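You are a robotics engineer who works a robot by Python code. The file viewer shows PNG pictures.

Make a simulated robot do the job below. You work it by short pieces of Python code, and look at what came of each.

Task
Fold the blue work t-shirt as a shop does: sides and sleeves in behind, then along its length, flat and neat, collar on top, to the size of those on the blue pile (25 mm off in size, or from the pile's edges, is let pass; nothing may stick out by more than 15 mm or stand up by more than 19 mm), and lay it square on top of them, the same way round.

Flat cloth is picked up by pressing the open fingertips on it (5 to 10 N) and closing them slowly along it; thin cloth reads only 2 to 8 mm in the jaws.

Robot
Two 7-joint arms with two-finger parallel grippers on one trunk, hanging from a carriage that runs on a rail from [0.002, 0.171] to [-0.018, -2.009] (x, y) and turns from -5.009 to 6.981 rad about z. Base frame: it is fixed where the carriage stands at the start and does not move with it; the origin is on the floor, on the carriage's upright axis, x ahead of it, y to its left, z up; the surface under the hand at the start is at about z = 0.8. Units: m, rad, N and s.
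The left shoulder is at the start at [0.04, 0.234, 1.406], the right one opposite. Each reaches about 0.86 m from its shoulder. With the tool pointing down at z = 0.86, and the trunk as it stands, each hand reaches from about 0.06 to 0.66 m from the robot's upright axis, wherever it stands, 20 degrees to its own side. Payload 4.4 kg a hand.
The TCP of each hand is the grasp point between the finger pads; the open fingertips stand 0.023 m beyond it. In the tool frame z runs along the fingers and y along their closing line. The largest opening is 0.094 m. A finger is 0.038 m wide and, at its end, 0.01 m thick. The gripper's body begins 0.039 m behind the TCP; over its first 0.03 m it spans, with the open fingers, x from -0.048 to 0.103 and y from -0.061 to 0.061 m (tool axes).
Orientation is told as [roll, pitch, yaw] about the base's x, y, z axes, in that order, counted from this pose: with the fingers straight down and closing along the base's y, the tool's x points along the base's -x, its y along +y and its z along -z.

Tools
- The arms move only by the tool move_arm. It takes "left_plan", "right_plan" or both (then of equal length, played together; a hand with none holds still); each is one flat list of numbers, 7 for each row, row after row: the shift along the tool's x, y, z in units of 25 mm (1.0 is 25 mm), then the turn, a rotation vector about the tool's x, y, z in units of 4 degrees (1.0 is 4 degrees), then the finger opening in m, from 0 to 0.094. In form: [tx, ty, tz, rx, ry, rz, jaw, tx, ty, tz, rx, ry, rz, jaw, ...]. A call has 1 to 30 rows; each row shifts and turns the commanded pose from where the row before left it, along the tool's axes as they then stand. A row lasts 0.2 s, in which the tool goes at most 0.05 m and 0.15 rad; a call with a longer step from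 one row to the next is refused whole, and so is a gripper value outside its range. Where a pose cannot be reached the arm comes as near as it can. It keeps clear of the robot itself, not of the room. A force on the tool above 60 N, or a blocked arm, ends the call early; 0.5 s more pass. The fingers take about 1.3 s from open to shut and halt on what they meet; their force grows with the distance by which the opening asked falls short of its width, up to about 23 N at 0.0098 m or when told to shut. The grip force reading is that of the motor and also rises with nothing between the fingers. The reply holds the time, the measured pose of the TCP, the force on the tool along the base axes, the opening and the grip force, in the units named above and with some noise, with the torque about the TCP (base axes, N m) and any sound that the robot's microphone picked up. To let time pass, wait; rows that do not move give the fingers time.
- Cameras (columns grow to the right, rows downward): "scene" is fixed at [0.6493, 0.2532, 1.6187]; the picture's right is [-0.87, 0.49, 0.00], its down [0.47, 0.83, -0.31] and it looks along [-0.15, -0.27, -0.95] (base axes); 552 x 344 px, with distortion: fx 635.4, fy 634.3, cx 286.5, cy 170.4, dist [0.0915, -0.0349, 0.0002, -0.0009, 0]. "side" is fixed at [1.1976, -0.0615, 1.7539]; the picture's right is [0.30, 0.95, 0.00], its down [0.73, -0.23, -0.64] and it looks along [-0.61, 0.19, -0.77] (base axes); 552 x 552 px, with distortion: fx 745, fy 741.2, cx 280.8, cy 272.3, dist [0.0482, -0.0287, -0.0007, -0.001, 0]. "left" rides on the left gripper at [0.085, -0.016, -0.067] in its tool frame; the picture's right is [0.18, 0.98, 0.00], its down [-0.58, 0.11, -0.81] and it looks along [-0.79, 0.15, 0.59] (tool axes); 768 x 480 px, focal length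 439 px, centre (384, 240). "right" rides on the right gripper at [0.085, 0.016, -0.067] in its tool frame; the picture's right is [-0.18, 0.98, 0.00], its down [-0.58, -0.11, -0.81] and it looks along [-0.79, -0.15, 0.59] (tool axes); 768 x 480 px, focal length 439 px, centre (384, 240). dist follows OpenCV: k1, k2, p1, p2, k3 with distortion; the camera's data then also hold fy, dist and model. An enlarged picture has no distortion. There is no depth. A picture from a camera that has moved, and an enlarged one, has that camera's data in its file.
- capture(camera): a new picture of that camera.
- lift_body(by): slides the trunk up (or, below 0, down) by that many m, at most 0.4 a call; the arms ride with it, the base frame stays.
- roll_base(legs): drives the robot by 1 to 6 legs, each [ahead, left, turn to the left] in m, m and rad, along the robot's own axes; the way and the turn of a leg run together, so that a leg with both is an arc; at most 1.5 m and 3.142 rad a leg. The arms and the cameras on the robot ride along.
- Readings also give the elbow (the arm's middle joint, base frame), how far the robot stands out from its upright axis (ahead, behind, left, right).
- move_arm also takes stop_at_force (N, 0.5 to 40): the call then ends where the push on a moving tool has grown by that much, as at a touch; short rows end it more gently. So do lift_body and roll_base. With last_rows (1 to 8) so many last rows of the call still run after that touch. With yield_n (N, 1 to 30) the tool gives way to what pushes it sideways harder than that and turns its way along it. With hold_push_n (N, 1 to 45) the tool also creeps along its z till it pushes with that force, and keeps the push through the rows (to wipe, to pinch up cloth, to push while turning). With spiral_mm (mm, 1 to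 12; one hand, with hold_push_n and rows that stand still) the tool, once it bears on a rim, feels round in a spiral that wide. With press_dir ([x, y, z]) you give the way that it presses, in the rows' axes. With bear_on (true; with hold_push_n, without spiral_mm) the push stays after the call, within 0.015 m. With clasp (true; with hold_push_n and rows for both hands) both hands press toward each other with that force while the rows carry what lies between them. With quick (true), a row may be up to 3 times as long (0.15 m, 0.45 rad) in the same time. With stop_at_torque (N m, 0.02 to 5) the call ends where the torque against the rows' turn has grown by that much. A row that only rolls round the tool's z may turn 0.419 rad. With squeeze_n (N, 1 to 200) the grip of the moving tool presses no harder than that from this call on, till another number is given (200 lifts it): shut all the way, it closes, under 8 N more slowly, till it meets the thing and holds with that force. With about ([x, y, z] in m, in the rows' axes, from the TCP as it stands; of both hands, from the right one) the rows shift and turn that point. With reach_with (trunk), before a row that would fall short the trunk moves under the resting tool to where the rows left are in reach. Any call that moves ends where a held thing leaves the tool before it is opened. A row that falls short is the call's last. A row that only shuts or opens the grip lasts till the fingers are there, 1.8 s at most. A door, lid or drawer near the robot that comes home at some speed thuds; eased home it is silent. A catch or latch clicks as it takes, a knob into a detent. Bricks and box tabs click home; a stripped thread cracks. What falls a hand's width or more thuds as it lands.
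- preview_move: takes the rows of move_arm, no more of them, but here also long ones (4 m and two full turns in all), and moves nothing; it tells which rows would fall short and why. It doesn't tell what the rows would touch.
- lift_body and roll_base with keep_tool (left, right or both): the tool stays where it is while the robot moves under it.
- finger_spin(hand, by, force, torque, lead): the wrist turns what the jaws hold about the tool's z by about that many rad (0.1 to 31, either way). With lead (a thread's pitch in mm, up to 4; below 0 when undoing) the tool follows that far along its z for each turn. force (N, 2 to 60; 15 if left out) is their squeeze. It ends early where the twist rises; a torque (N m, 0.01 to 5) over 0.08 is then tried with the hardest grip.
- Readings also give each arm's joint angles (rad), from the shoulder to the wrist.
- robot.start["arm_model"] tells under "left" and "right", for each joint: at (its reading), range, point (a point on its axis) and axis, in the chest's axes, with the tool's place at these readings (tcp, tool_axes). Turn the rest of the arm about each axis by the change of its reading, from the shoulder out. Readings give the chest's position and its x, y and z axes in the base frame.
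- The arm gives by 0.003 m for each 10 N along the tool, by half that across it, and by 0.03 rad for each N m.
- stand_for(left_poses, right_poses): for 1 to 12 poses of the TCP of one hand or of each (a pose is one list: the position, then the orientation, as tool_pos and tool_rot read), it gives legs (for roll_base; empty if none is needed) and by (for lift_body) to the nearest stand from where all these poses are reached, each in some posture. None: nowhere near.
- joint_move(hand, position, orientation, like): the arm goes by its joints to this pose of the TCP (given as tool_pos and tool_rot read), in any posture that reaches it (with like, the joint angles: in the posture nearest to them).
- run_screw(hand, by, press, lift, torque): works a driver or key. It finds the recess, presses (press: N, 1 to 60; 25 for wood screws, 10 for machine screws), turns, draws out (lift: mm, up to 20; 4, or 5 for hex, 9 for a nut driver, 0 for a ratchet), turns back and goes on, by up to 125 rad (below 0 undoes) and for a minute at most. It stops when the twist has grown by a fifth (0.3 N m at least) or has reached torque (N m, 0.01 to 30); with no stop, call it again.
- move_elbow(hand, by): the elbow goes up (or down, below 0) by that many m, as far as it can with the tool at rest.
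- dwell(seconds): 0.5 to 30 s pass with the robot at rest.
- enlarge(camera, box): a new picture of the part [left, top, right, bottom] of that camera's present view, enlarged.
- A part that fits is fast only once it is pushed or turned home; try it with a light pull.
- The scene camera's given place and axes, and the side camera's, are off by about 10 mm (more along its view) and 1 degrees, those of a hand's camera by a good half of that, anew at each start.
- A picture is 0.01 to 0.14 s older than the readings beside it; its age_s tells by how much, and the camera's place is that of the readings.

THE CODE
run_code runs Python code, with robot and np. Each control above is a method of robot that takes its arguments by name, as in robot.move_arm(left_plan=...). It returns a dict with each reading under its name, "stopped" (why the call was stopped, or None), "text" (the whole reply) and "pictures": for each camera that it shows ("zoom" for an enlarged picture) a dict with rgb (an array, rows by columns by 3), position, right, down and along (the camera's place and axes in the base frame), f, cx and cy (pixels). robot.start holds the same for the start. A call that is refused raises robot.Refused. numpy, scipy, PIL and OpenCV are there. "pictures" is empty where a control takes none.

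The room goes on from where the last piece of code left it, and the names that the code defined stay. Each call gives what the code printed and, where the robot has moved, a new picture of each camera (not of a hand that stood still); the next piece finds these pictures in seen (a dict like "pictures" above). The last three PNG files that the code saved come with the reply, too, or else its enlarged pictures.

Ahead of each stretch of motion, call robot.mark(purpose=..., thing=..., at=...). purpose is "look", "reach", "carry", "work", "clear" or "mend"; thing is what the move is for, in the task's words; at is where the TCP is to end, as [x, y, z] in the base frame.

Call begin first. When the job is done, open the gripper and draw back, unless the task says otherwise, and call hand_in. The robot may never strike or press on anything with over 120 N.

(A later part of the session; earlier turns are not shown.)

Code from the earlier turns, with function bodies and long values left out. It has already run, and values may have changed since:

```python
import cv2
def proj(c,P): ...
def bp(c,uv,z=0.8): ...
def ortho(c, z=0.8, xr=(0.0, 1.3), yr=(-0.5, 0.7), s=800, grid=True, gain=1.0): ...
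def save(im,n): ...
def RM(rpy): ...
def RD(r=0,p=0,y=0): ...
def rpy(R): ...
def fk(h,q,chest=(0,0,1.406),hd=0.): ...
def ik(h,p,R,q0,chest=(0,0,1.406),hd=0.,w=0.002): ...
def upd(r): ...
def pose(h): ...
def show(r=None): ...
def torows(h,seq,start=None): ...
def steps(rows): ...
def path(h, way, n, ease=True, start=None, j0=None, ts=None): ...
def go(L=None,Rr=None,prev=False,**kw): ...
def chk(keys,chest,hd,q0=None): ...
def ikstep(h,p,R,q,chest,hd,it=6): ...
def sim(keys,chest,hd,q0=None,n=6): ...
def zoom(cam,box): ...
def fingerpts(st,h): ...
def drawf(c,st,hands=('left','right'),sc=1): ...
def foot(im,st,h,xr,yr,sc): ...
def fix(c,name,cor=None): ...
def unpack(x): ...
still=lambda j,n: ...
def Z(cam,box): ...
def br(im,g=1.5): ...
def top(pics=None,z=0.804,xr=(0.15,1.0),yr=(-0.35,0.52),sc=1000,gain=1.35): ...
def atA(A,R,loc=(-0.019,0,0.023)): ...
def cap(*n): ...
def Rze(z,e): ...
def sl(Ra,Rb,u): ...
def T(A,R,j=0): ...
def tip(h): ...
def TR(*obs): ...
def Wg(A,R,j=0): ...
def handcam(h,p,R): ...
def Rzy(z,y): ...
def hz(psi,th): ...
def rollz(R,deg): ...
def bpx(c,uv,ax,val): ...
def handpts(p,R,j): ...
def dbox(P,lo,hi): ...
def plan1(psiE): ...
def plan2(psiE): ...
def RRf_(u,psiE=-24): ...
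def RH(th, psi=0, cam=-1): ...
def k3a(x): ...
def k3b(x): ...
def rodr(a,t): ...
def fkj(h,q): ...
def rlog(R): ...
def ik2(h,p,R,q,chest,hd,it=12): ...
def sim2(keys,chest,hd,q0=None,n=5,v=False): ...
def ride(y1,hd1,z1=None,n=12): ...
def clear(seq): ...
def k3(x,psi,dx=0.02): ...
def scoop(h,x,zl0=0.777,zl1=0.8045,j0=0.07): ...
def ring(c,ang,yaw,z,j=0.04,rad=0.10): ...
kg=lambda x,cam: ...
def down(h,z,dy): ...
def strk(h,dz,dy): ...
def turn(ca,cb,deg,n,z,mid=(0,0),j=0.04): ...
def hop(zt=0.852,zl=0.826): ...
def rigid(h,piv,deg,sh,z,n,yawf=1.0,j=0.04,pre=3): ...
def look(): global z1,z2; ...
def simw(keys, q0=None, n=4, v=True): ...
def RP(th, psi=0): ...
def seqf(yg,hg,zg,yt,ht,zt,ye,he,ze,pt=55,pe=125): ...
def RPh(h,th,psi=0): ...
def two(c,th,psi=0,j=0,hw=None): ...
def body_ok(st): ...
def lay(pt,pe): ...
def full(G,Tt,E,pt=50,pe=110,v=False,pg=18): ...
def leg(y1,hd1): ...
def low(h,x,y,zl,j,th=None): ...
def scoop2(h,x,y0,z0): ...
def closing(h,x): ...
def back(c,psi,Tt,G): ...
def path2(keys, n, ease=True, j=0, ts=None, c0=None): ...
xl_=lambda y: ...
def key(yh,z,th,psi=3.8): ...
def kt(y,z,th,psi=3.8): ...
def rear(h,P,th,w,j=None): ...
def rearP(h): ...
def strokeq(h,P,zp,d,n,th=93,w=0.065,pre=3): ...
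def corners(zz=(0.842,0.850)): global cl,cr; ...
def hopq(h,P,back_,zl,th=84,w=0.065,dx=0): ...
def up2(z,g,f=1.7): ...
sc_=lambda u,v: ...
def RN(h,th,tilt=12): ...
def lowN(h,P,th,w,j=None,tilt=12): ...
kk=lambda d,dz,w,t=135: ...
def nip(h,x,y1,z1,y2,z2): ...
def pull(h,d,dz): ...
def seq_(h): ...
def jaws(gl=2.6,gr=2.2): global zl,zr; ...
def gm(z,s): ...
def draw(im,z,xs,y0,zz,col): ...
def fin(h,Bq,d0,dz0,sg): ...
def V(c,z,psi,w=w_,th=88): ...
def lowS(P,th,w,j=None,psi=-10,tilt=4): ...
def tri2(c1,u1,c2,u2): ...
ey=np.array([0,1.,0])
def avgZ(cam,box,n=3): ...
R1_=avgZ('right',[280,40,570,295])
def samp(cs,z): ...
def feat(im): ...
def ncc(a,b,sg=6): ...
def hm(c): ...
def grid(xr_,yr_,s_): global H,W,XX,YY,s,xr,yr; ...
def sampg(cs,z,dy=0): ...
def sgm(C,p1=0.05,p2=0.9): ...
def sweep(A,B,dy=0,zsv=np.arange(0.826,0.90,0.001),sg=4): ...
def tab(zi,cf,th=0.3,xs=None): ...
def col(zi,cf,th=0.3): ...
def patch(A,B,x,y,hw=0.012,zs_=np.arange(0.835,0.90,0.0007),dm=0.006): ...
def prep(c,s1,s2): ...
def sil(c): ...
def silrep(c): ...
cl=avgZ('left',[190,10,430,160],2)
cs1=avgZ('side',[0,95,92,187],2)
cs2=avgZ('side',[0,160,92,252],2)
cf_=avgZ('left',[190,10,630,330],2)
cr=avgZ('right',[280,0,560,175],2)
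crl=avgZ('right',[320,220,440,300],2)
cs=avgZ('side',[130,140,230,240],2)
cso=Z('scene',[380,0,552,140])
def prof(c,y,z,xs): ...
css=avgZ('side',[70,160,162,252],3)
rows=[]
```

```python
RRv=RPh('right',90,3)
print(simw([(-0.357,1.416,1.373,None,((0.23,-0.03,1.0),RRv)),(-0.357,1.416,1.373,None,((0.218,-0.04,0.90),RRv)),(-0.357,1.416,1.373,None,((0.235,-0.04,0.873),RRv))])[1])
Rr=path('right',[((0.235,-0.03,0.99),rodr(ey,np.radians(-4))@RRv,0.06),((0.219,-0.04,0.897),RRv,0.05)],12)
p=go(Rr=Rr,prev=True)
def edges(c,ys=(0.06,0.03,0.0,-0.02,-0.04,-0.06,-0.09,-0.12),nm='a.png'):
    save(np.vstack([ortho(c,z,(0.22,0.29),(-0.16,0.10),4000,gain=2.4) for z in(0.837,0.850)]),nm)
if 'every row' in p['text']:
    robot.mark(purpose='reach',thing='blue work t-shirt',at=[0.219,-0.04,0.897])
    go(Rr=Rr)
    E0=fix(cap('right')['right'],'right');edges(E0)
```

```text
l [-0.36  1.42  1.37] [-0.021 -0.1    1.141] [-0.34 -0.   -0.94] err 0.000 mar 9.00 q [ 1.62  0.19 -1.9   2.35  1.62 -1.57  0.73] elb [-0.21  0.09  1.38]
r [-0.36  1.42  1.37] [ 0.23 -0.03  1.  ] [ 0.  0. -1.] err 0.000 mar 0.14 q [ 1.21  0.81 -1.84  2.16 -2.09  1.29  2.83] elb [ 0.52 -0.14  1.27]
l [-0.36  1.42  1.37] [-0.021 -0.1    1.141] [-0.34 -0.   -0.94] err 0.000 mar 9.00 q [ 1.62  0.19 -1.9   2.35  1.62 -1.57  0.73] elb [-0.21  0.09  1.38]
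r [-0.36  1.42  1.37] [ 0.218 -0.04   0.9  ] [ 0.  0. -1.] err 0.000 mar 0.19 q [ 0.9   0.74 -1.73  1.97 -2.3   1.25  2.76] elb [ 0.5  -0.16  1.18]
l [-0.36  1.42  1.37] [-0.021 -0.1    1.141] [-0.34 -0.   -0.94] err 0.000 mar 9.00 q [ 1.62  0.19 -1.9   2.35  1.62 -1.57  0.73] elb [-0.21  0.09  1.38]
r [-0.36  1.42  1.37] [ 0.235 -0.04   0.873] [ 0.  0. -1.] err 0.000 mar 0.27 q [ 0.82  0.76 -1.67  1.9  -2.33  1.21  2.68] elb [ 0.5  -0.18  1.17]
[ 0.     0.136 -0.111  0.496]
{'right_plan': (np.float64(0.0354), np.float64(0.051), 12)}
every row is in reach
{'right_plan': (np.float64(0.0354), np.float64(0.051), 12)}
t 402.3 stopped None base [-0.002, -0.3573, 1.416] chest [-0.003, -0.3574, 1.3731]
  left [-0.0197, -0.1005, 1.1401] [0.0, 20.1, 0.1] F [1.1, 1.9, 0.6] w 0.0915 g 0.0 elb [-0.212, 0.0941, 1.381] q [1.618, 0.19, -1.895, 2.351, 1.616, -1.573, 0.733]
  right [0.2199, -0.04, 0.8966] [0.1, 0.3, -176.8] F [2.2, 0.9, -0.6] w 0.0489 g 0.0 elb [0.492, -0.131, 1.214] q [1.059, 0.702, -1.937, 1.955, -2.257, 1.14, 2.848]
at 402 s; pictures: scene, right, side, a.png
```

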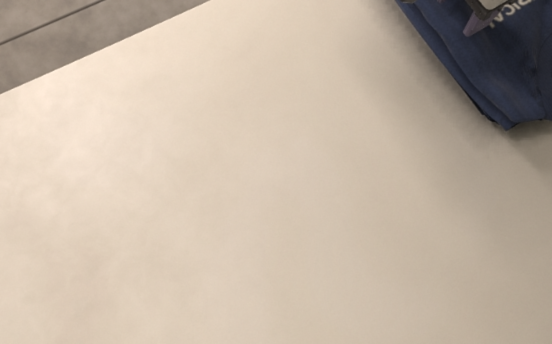

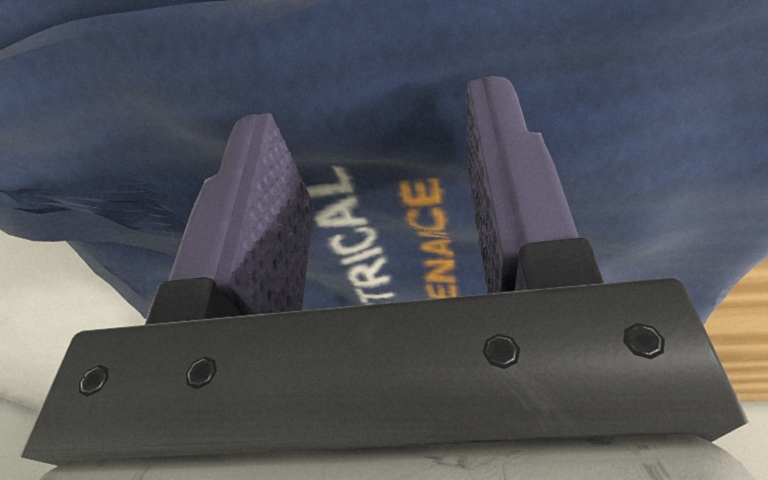

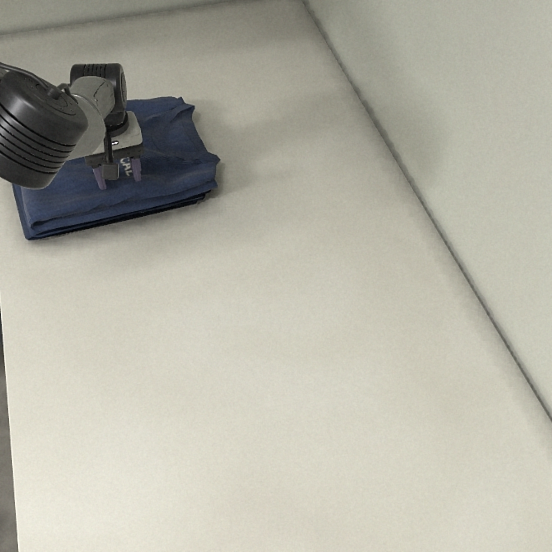

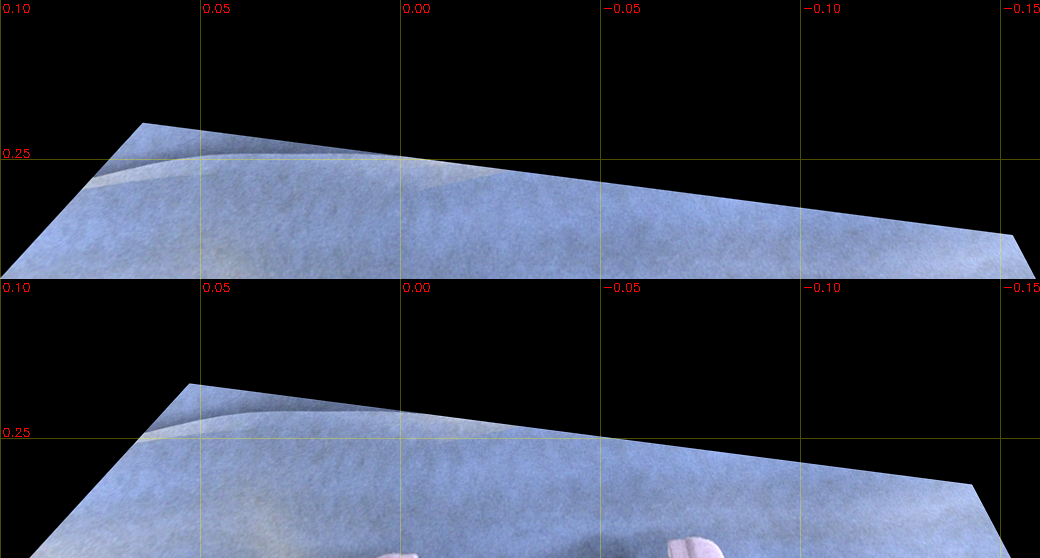

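```python
def ed(): return avgZ('side',[70,160,162,252],2),avgZ('scene',[390,0,500,110],2)
e0=ed()
def cmp(*es):
    save(np.vstack([ortho(e[0],0.845,(0.225,0.295),(-0.14,0.06),4000,gain=2.2) for e in es]),'a.png')
    save(np.vstack([ortho(e[1],0.845,(0.225,0.295),(-0.14,0.12),4000,gain=2.2) for e in es]),'b.png')
Rr=path('right',[((0.221,-0.04,0.876),RRv,0.05),((0.226,-0.04,0.873),RRv,0.05),((0.236,-0.04,0.872),RRv,0.05)],8,j0=0.05,ts=[3,4.5,8])
robot.mark(purpose='work',thing='blue work t-shirt',at=[0.236,-0.04,0.872])
go(Rr=Rr)
e1=ed();cmp(e0,e1);save(np.hstack([gm(e0[0],140),gm(e1[0],140)]),'c.png')
```

```text
{'right_plan': (np.float64(0.0074), np.float64(0.002), 8)}
t 404.4 stopped None base [-0.002, -0.3573, 1.416] chest [-0.0029, -0.3574, 1.3731]
  left [-0.0197, -0.1005, 1.1401] [0.0, 20.1, 0.1] F [1.1, 1.8, 0.6] w 0.0915 g 0.0 elb [-0.212, 0.0941, 1.381] q [1.618, 0.19, -1.895, 2.351, 1.616, -1.573, 0.733]
  right [0.236, -0.0404, 0.8728] [-0.1, -0.2, -176.8] F [0.0, 0.7, -1.8] w 0.0489 g 0.0 elb [0.496, -0.142, 1.206] q [1.018, 0.723, -1.937, 1.895, -2.281, 1.077, 2.801]
at 406 s; pictures: scene, right, side, a.png, b.png, c.png
```

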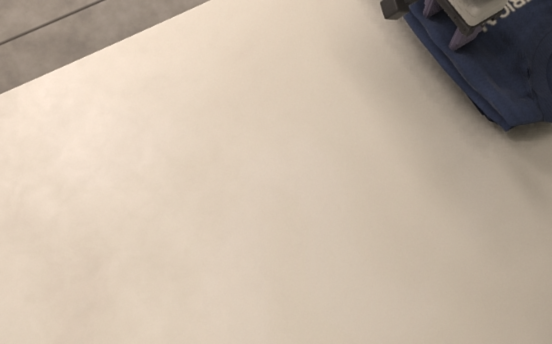

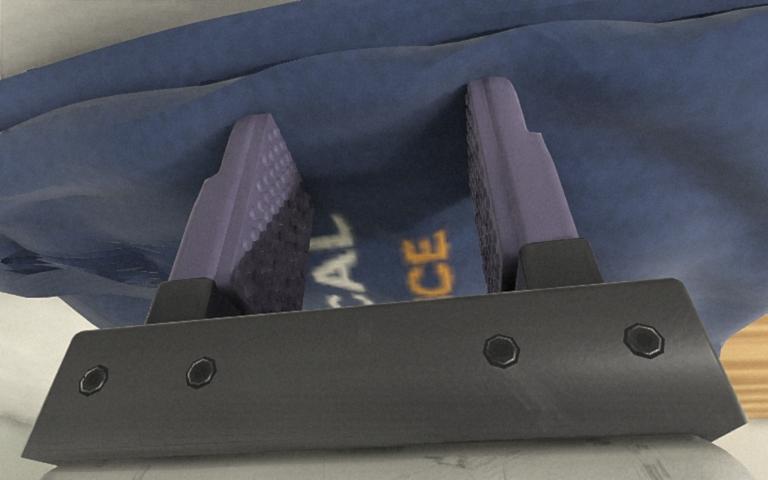

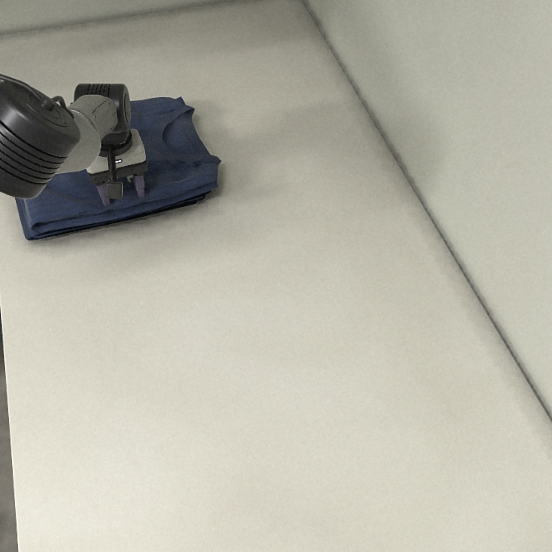

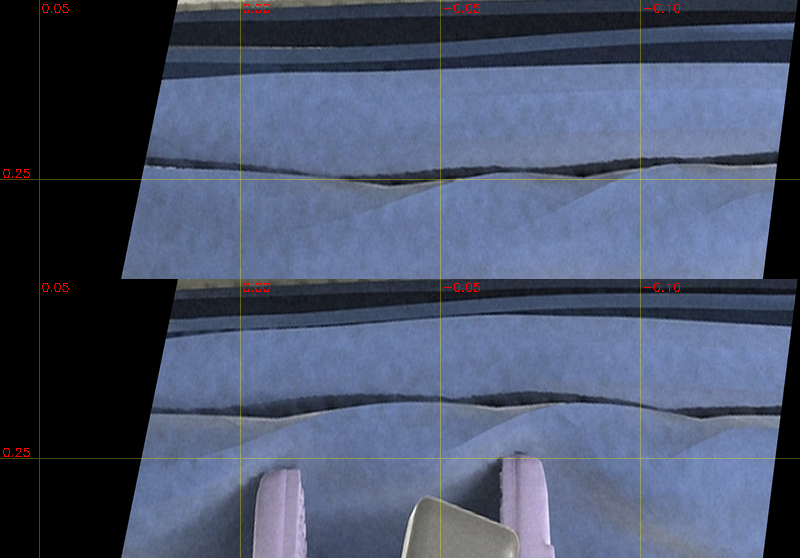

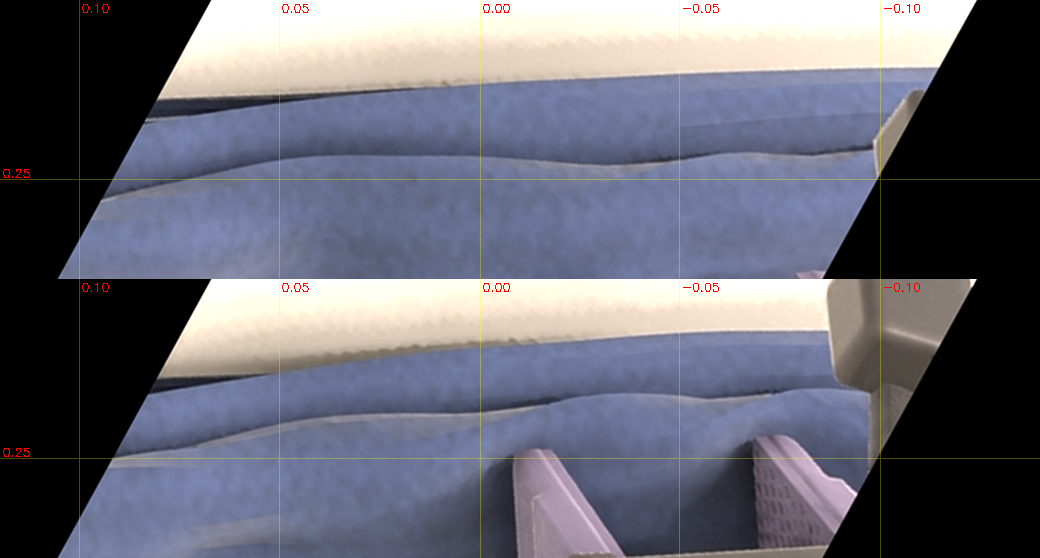

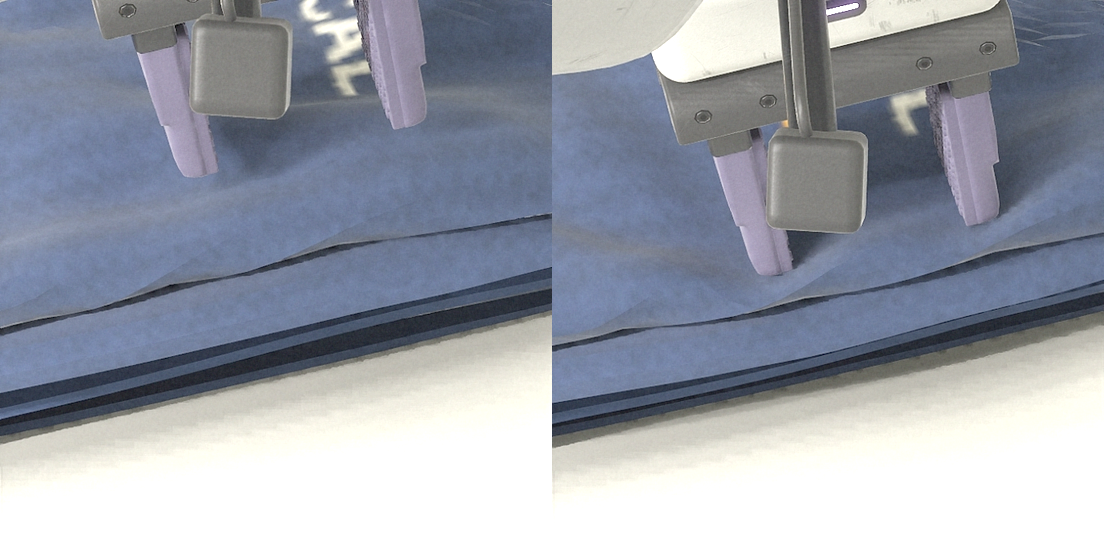

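```python
RRf=rodr(ey,np.radians(-22))@RPh('right',90,3)
Rr=path('right',[((0.239,-0.04,0.882),RRv,0.05),((0.243,-0.04,0.92),RRv,0.055),((0.30,-0.02,1.13),RRf,0.094)],13,j0=0.05,ts=[2.5,4.5,13])
p=go(Rr=Rr,prev=True)
if 'every row' in p['text']:
    robot.mark(purpose='clear',thing='blue work t-shirt',at=[0.30,-0.02,1.13])
    go(Rr=Rr)
    e2=ed();cmp(e0,e2)
    cr2=avgZ('right',[200,0,600,250],2)
    save(np.vstack([ortho(cr2,z,(0.22,0.29),(-0.2,0.16),4000,gain=2.4) for z in(0.837,0.850)]),'c.png');print(cr2['position'])
```

```text
{'right_plan': (np.float64(0.0303), np.float64(0.057), 13)}
every row is in reach
{'right_plan': (np.float64(0.0303), np.float64(0.057), 13)}
t 413.6 stopped None base [-0.002, -0.3573, 1.416] chest [-0.003, -0.3574, 1.3724]
  left [-0.0198, -0.1005, 1.1401] [0.0, 20.1, 0.1] F [-0.4, -1.0, 0.5] w 0.0915 g 0.1 elb [-0.212, 0.094, 1.38] q [1.618, 0.19, -1.894, 2.351, 1.618, -1.573, 0.733]
  right [0.2993, -0.0199, 1.1296] [1.3, 21.9, -176.9] F [0.8, 1.2, -3.0] w 0.0915 g 0.1 elb [0.537, -0.132, 1.353] q [1.529, 0.862, -1.84, 2.297, -1.89, 1.737, 2.831]
[ 0.35288513 -0.03221881  1.22587363]
at 414 s; pictures: scene, right, side, a.png, b.png, c.png
```

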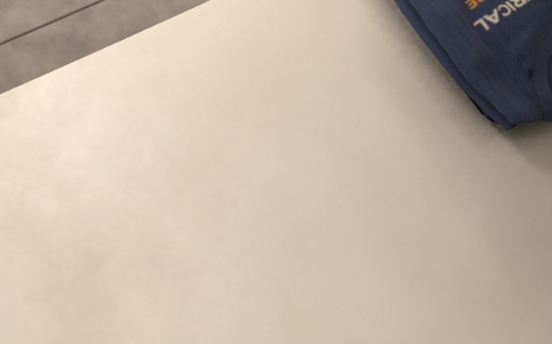

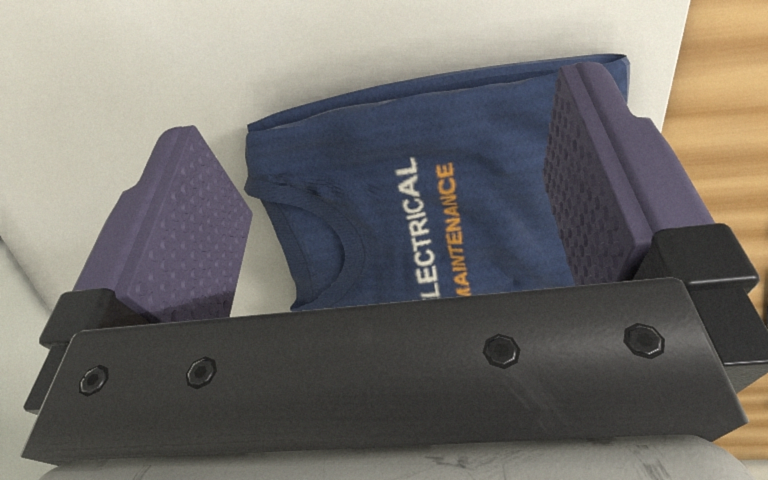

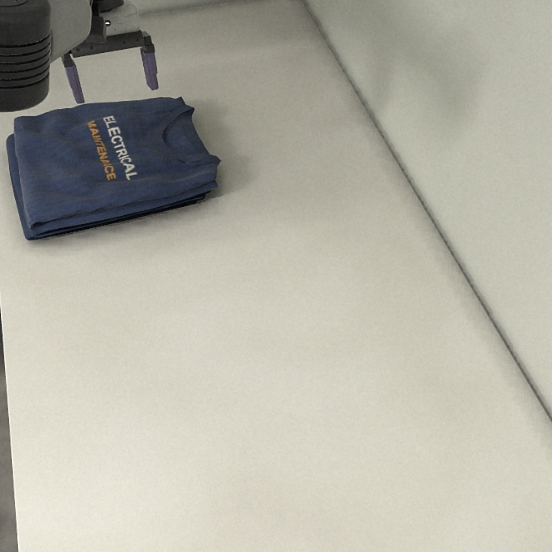

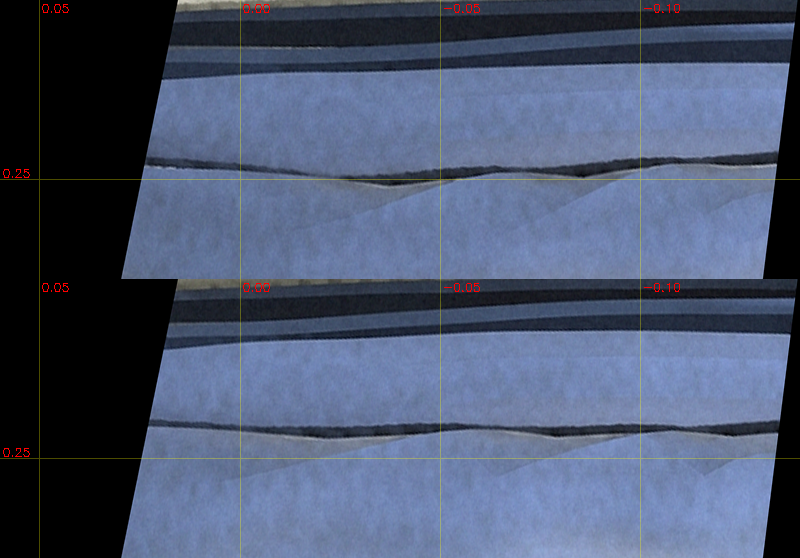

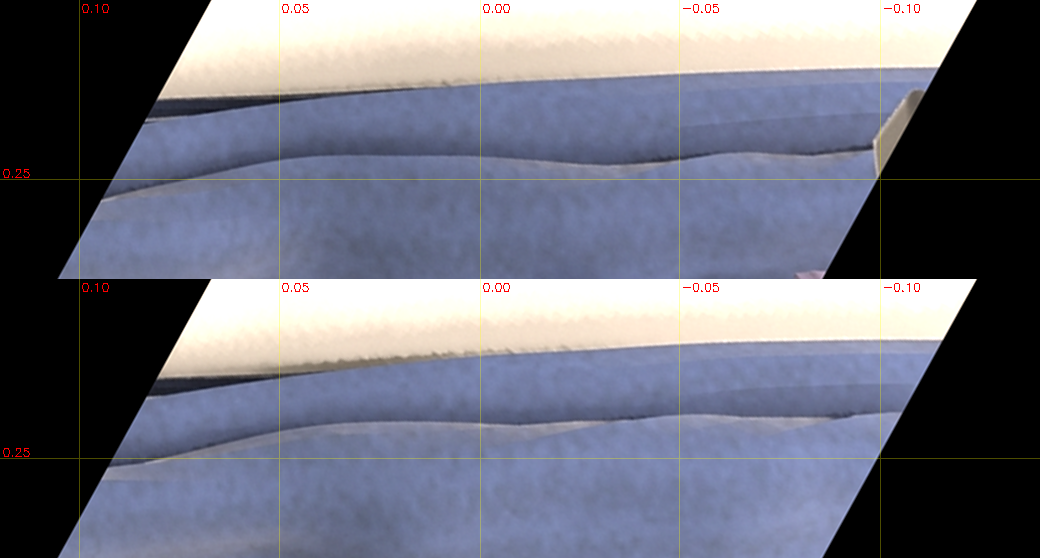

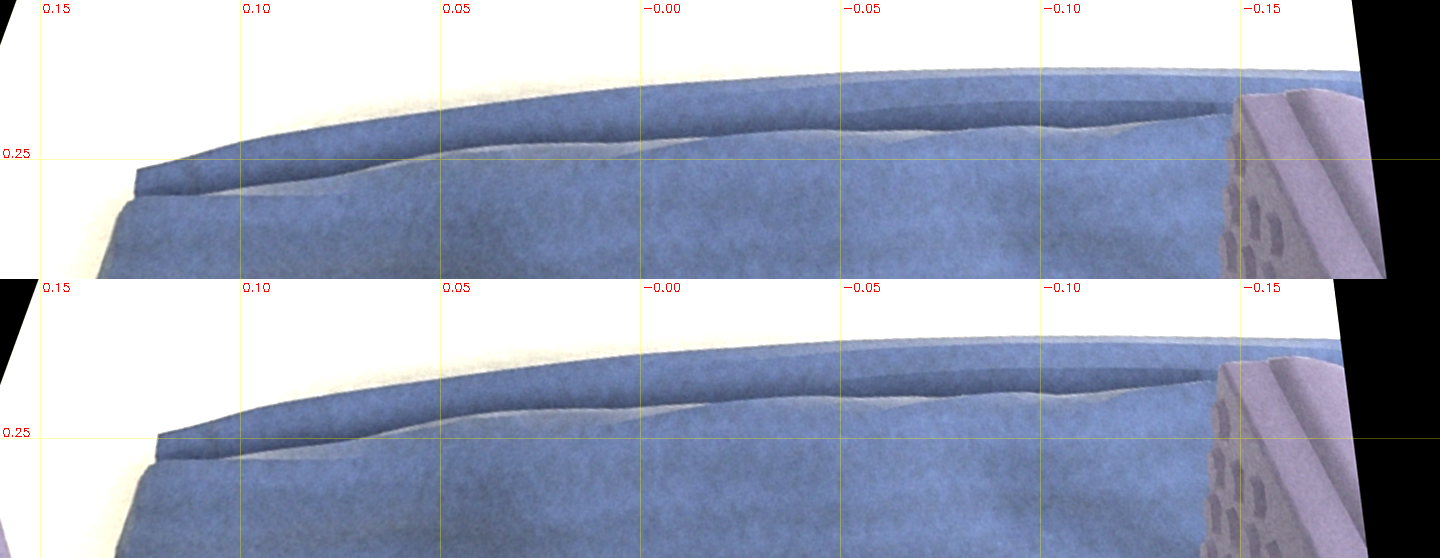

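```python
cg=avgZ('left',[190,10,630,330],2)
save(np.vstack([ortho(c,0.845,(-0.05,0.04),(-0.24,0.16),3300,gain=3) for c in(cf_,cg)]),'a.png')
zs=avgZ('side',[0,50,240,260],2);save(gm(zs,150),'b.png');print(silrep(Z('side',[0,95,130,225])))
ca=avgZ('left',[540,50,620,160],2)
save(np.hstack([ortho(ca,z,(-0.05,0.06),(0.05,0.16),4000,gain=3) for z in(0.833,0.842)]),'c.png')
show()
```

```text
[889. 874. 873. 877. 877. 876. 879. 878. 875. 872.]
t 413.6 stopped None base [-0.002, -0.3573, 1.416] chest [-0.003, -0.3574, 1.3724]
  left [-0.0198, -0.1005, 1.1401] [0.0, 20.1, 0.1] F [-0.4, -1.0, 0.5] w 0.0915 g 0.1 elb [-0.212, 0.094, 1.38] q [1.618, 0.19, -1.894, 2.351, 1.618, -1.573, 0.733]
  right [0.2993, -0.0199, 1.1296] [1.3, 21.9, -176.9] F [0.8, 1.2, -3.0] w 0.0915 g 0.1 elb [0.537, -0.132, 1.353] q [1.529, 0.862, -1.84, 2.297, -1.89, 1.737, 2.831]
at 414 s; pictures: a.png, b.png, c.png
```

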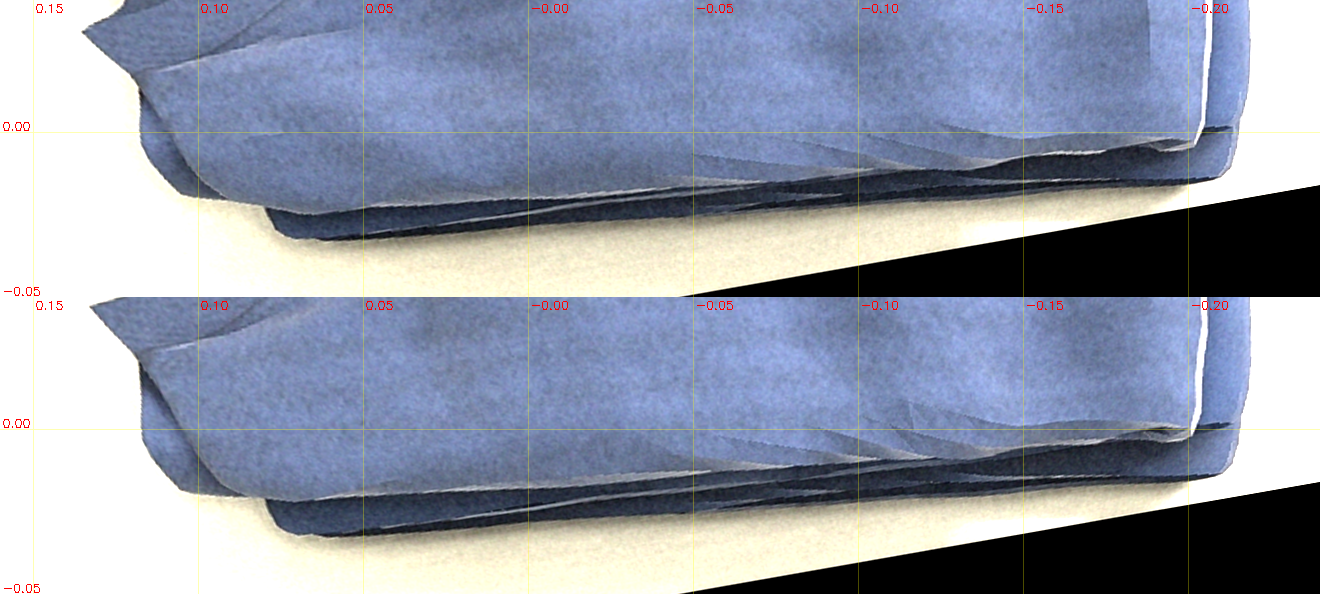

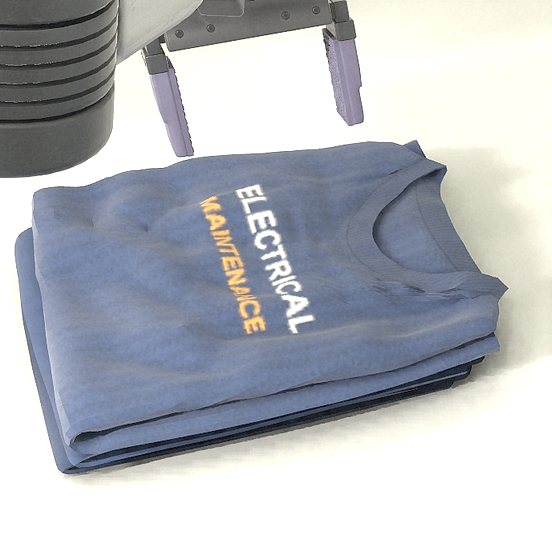

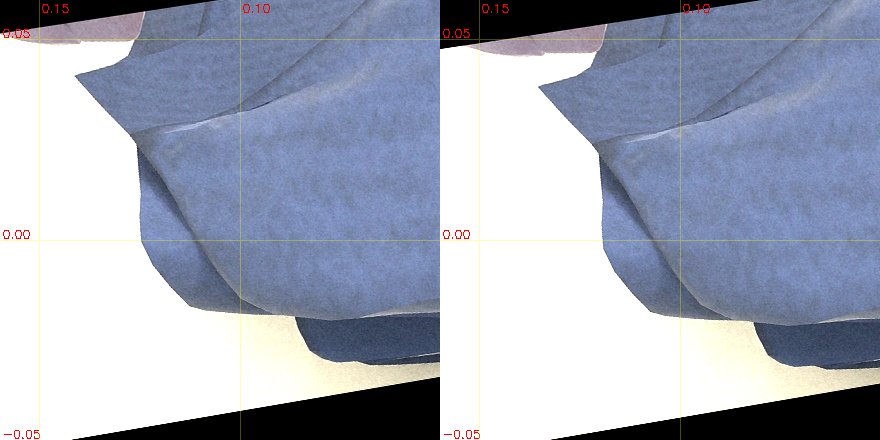

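```python
sc=avgZ('side',[160,85,206,131],4);lc=avgZ('left',[555,60,619,150],4)
save(gm(sc,130),'a.png');save(gm(lc,90),'b.png');print(sc['rgb'].shape,lc['rgb'].shape)
```

```text
(552, 552, 3) (480, 768, 3)
at 414 s; pictures: a.png, b.png
```

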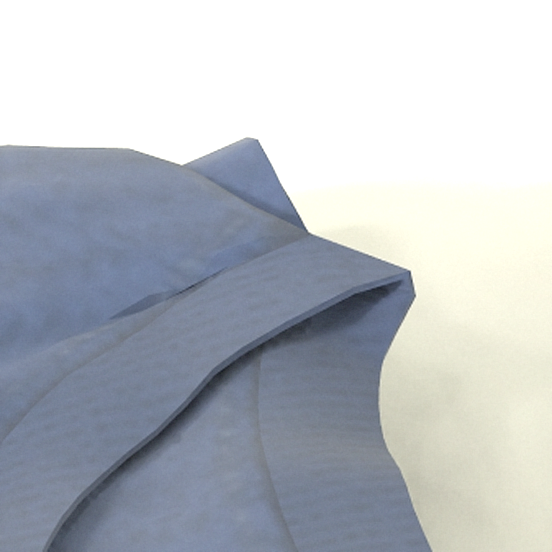

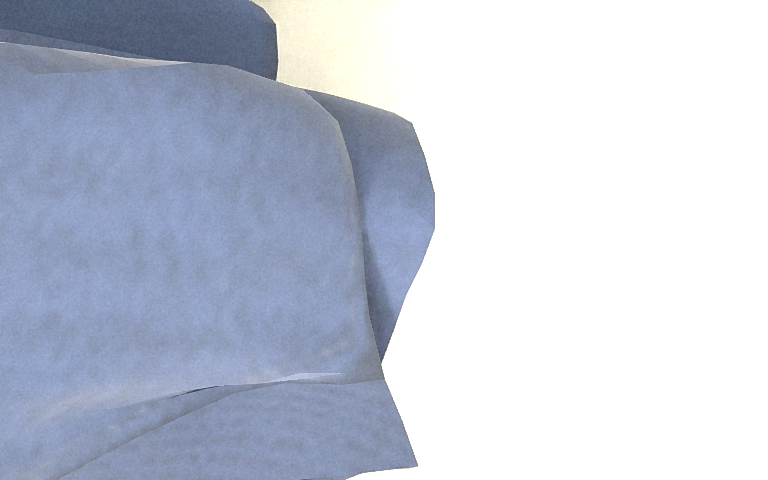

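```python
print('neck tip',tri2(lc,(416,466),sc,(410,271)))
print('collar/seam',tri2(lc,(384,379),sc,(308,233)))
print('hem peak',tri2(lc,(434,192),sc,(248,138)),tri2(lc,(434,228),sc,(259,140)))
print('chest corner',tri2(lc,(338,122),sc,(132,149)),tri2(lc,(303,90),sc,(132,149)))
for z in(0.825,0.83,0.835):print(z,'hem corner',bp(lc,np.array([[412,122.]]),z).round(4),'pile corner',bp(lc,np.array([[277,25.],[277,75]]),z-0.012).round(4).tolist())
for z in(0.838,0.843,0.848):print(z,'seam',bp(lc,np.array([[338,122.],[353,170],[362,230],[368,300]]),z)[:,:2].round(4).tolist())
```

```text
neck tip (array([0.0366, 0.1313, 0.848 ]), 0.0006)
collar/seam (array([0.0224, 0.1182, 0.8483]), 0.0011)
hem peak (array([-0.0085,  0.1145,  0.8451]), 0.0007) (array([-0.0035,  0.1154,  0.8481]), 0.0005)
chest corner (array([-0.0159,  0.0955,  0.841 ]), 0.0003) (array([-0.0188,  0.0906,  0.8351]), 0.0065)
0.825 hem corner [[-0.0154  0.1173  0.825 ]] pile corner [[-0.0249, 0.0931, 0.813], [-0.017, 0.0965, 0.813]]
0.83 hem corner [[-0.0162  0.1144  0.83  ]] pile corner [[-0.0256, 0.0905, 0.818], [-0.0178, 0.094, 0.818]]
0.835 hem corner [[-0.017   0.1115  0.835 ]] pile corner [[-0.0262, 0.088, 0.823], [-0.0185, 0.0914, 0.823]]
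0.838 seam [[-0.0154, 0.0971], [-0.0084, 0.1031], [0.0009, 0.1091], [0.0122, 0.1155]]
0.843 seam [[-0.0162, 0.0944], [-0.0093, 0.1003], [-0.0001, 0.1062], [0.011, 0.1125]]
0.848 seam [[-0.017, 0.0916], [-0.0102, 0.0975], [-0.0012, 0.1033], [0.0098, 0.1095]]
at 414 s; pictures: none, as the robot has not moved
```

```python
RL0=RPh('left',90,5)
print(simw([(-0.357,1.416,1.373,((0.015,0.03,0.97),RL0),None),(-0.357,1.416,1.373,((0.022,0.052,0.885),RL0),None),(-0.357,1.416,1.373,((0.008,0.062,0.863),RL0),None)])[1])
L=path('left',[((0.015,0.03,0.97),rodr(ey,np.radians(4))@RL0,0.045),((0.024,0.050,0.884),RL0,0.03)],12)
p=go(L,prev=True)
if 'every row' in p['text']:
    robot.mark(purpose='reach',thing='blue work t-shirt',at=[0.024,0.050,0.884])
    go(L)
    def lco(): return avgZ('left',[420,0,768,218],2),avgZ('side',[150,75,226,151],2)
    k0=lco();save(gm(k0[0],110),'a.png');save(gm(k0[1],130),'b.png')
```

```text
l [-0.36  1.42  1.37] [0.015 0.03  0.97 ] [ 0.  0. -1.] err 0.000 mar 0.25 q [ 1.33  0.35 -2.02  1.89  1.16 -1.16  0.35] elb [-0.28  0.08  1.27]
r [-0.36  1.42  1.37] [ 0.298 -0.02   1.13 ] [ 0.37 -0.   -0.93] err 0.000 mar 9.00 q [ 1.53  0.86 -1.84  2.3  -1.89  1.74  2.83] elb [ 0.54 -0.13  1.35]
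l [-0.36  1.42  1.37] [0.022 0.052 0.885] [ 0.  0. -1.] err 0.000 mar 0.50 q [ 1.2   0.28 -2.07  1.62  1.12 -1.03  0.23] elb [-0.25  0.06  1.23]
r [-0.36  1.42  1.37] [ 0.298 -0.02   1.13 ] [ 0.37 -0.   -0.93] err 0.000 mar 9.00 q [ 1.53  0.86 -1.84  2.3  -1.89  1.74  2.83] elb [ 0.54 -0.13  1.35]
l [-0.36  1.42  1.37] [0.008 0.062 0.863] [ 0.  0. -1.] err 0.000 mar 0.49 q [ 1.17  0.29 -2.08  1.56  1.12 -0.99  0.18] elb [-0.26  0.06  1.22]
r [-0.36  1.42  1.37] [ 0.298 -0.02   1.13 ] [ 0.37 -0.   -0.93] err 0.000 mar 9.00 q [ 1.53  0.86 -1.84  2.3  -1.89  1.74  2.83] elb [ 0.54 -0.13  1.35]
[ 0.     0.25   0.094 -0.275]
{'left_plan': (np.float64(0.0315), np.float64(0.043), 12)}
every row is in reach
{'left_plan': (np.float64(0.0315), np.float64(0.043), 12)}
t 416.5 stopped None base [-0.002, -0.3573, 1.416] chest [-0.003, -0.3573, 1.3731]
  left [0.0248, 0.0495, 0.8845] [0.1, 0.2, 4.9] F [1.1, 1.3, 1.4] w 0.0302 g 0.0 elb [-0.248, 0.063, 1.225] q [1.197, 0.269, -2.068, 1.618, 1.117, -1.037, 0.241]
  right [0.2994, -0.0199, 1.1296] [1.3, 21.9, -176.9] F [1.5, 0.8, -2.2] w 0.0915 g 0.0 elb [0.537, -0.132, 1.353] q [1.527, 0.862, -1.841, 2.295, -1.892, 1.735, 2.831]
at 416 s; pictures: scene, left, side, a.png, b.png
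```

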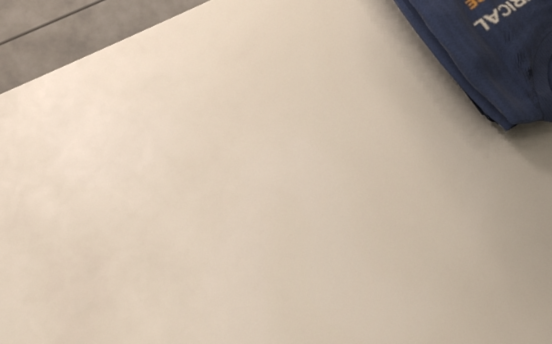

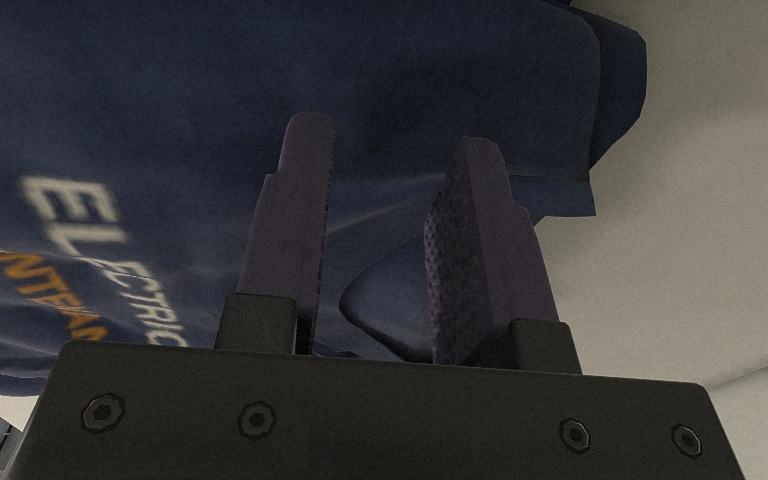

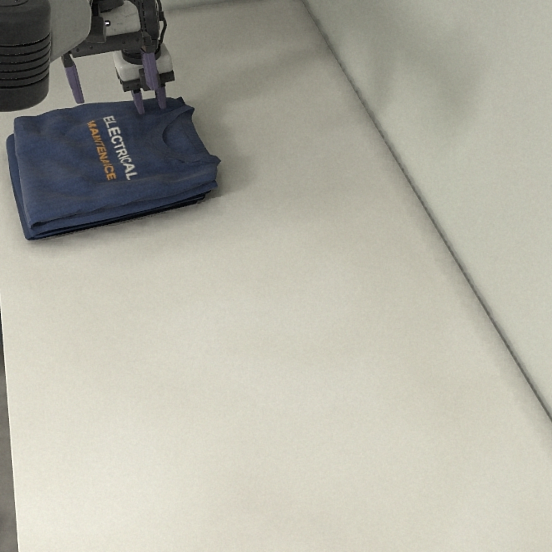

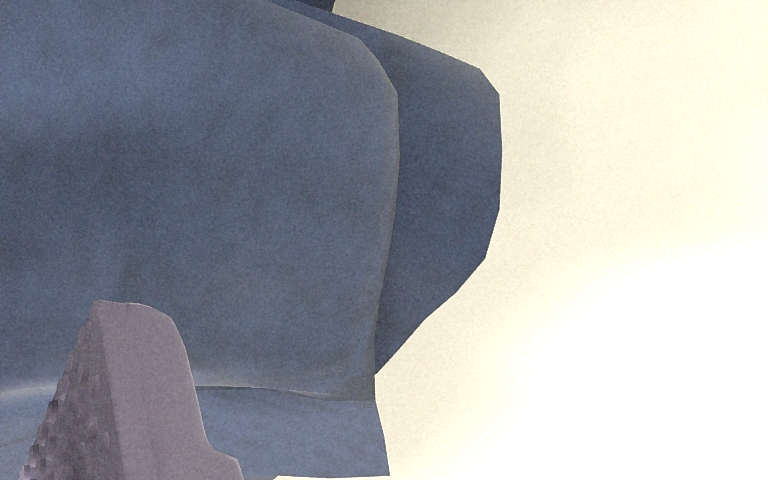

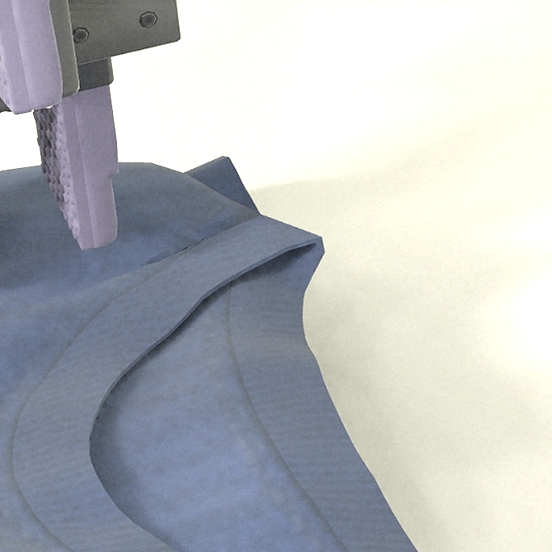

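```python
L=path('left',[((0.023,0.051,0.8655),RL0,0.03),((0.020,0.0535,0.863),RL0,0.03),((0.012,0.060,0.863),RL0,0.03)],8,j0=0.03,ts=[3,4.5,8])
robot.mark(purpose='work',thing='blue work t-shirt',at=[0.012,0.060,0.863])
go(L)
k1=lco()
def cmpk(*ks):
    save(np.hstack([ortho(k[0],0.841,(-0.04,0.05),(0.06,0.15),4500,gain=3.2) for k in ks]),'a.png')
    save(np.hstack([gm(k[1],130) for k in ks]),'b.png')
cmpk(k0,k1)
```

```text
{'left_plan': (np.float64(0.0069), np.float64(0.001), 8)}
t 418.4 stopped None base [-0.002, -0.3573, 1.416] chest [-0.003, -0.3574, 1.3731]
  left [0.0118, 0.0602, 0.8633] [-0.2, -0.3, 5.0] F [1.6, 0.3, 0.6] w 0.0302 g 0.1 elb [-0.256, 0.058, 1.214] q [1.164, 0.286, -2.072, 1.557, 1.114, -0.99, 0.18]
  right [0.2994, -0.0199, 1.1296] [1.3, 21.9, -177.0] F [1.5, 0.5, -2.2] w 0.0915 g 0.1 elb [0.537, -0.132, 1.353] q [1.527, 0.862, -1.841, 2.295, -1.892, 1.735, 2.831]
at 420 s; pictures: scene, left, side, a.png, b.png
```

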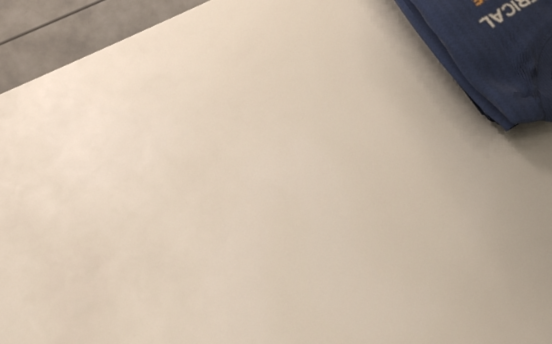

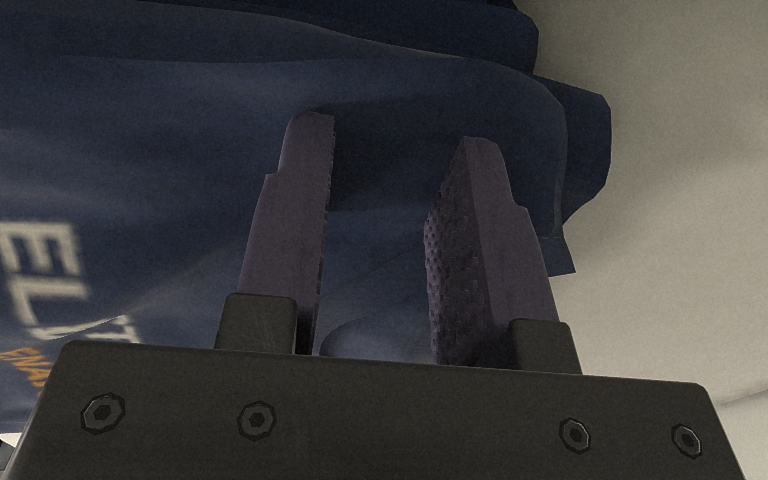

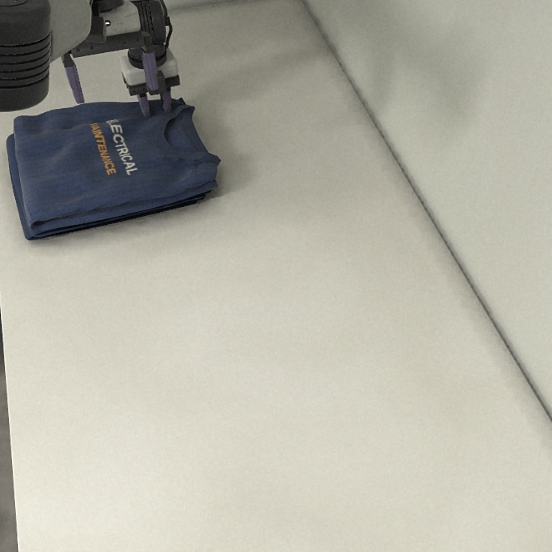

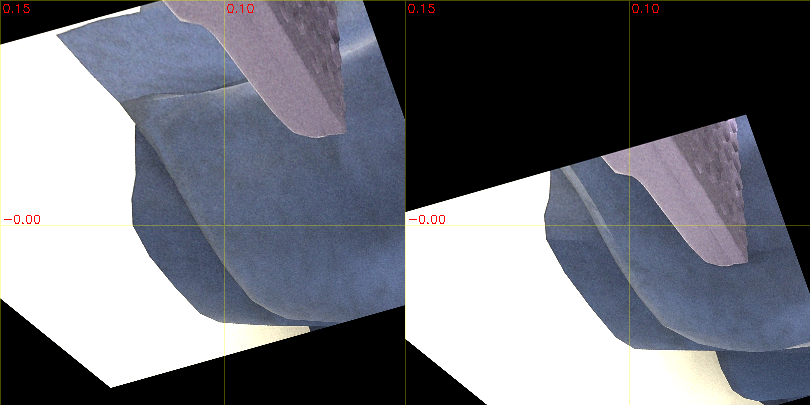

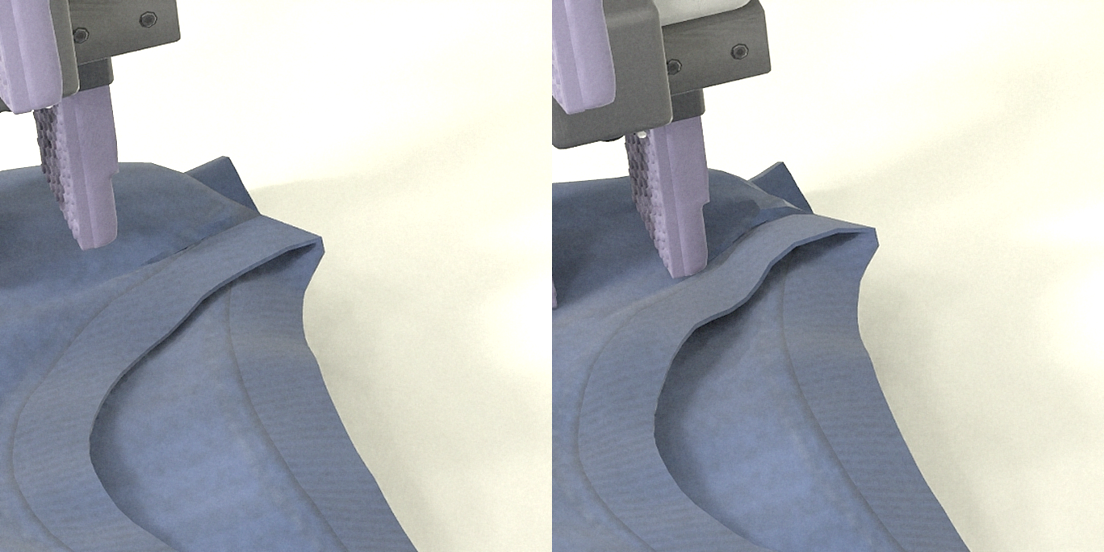

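```python
L=path('left',[((0.008,0.063,0.868),RL0,0.03),((0.002,0.07,0.89),RL0,0.04),((-0.02,0.095,0.93),RL0,0.07)],6,j0=0.03,ts=[1.5,3,6])
robot.mark(purpose='clear',thing='blue work t-shirt',at=[-0.02,0.095,0.93])
p=go(L,prev=True)
go(L)
sc=avgZ('side',[160,85,206,131],4);lc=avgZ('left',[330,20,530,240],3)
save(gm(sc,130),'a.png');save(gm(lc,90),'b.png')
save(np.hstack([ortho(lc,z,(-0.05,0.06),(0.05,0.16),4000,gain=3) for z in(0.833,0.842)]),'c.png');print(lc['position'])
```

```text
{'left_plan': (np.float64(0.0212), np.float64(0.003), 6)}
every row is in reach
{'left_plan': (np.float64(0.0212), np.float64(0.003), 6)}
t 422.9 stopped None base [-0.002, -0.3573, 1.416] chest [-0.003, -0.3574, 1.373]
  left [-0.0194, 0.0954, 0.9297] [0.0, 0.2, 5.0] F [0.0, 1.5, 0.9] w 0.0699 g 0.0 elb [-0.295, 0.072, 1.266] q [1.304, 0.4, -2.049, 1.679, 1.218, -1.044, 0.108]
  right [0.2995, -0.02, 1.1297] [1.3, 21.9, -177.0] F [1.9, 0.2, -1.6] w 0.0915 g 0.1 elb [0.537, -0.132, 1.353] q [1.527, 0.862, -1.841, 2.295, -1.892, 1.735, 2.831]
[-0.10274343  0.07110919  0.99224593]
at 423 s; pictures: scene, left, side, a.png, b.png, c.png
```

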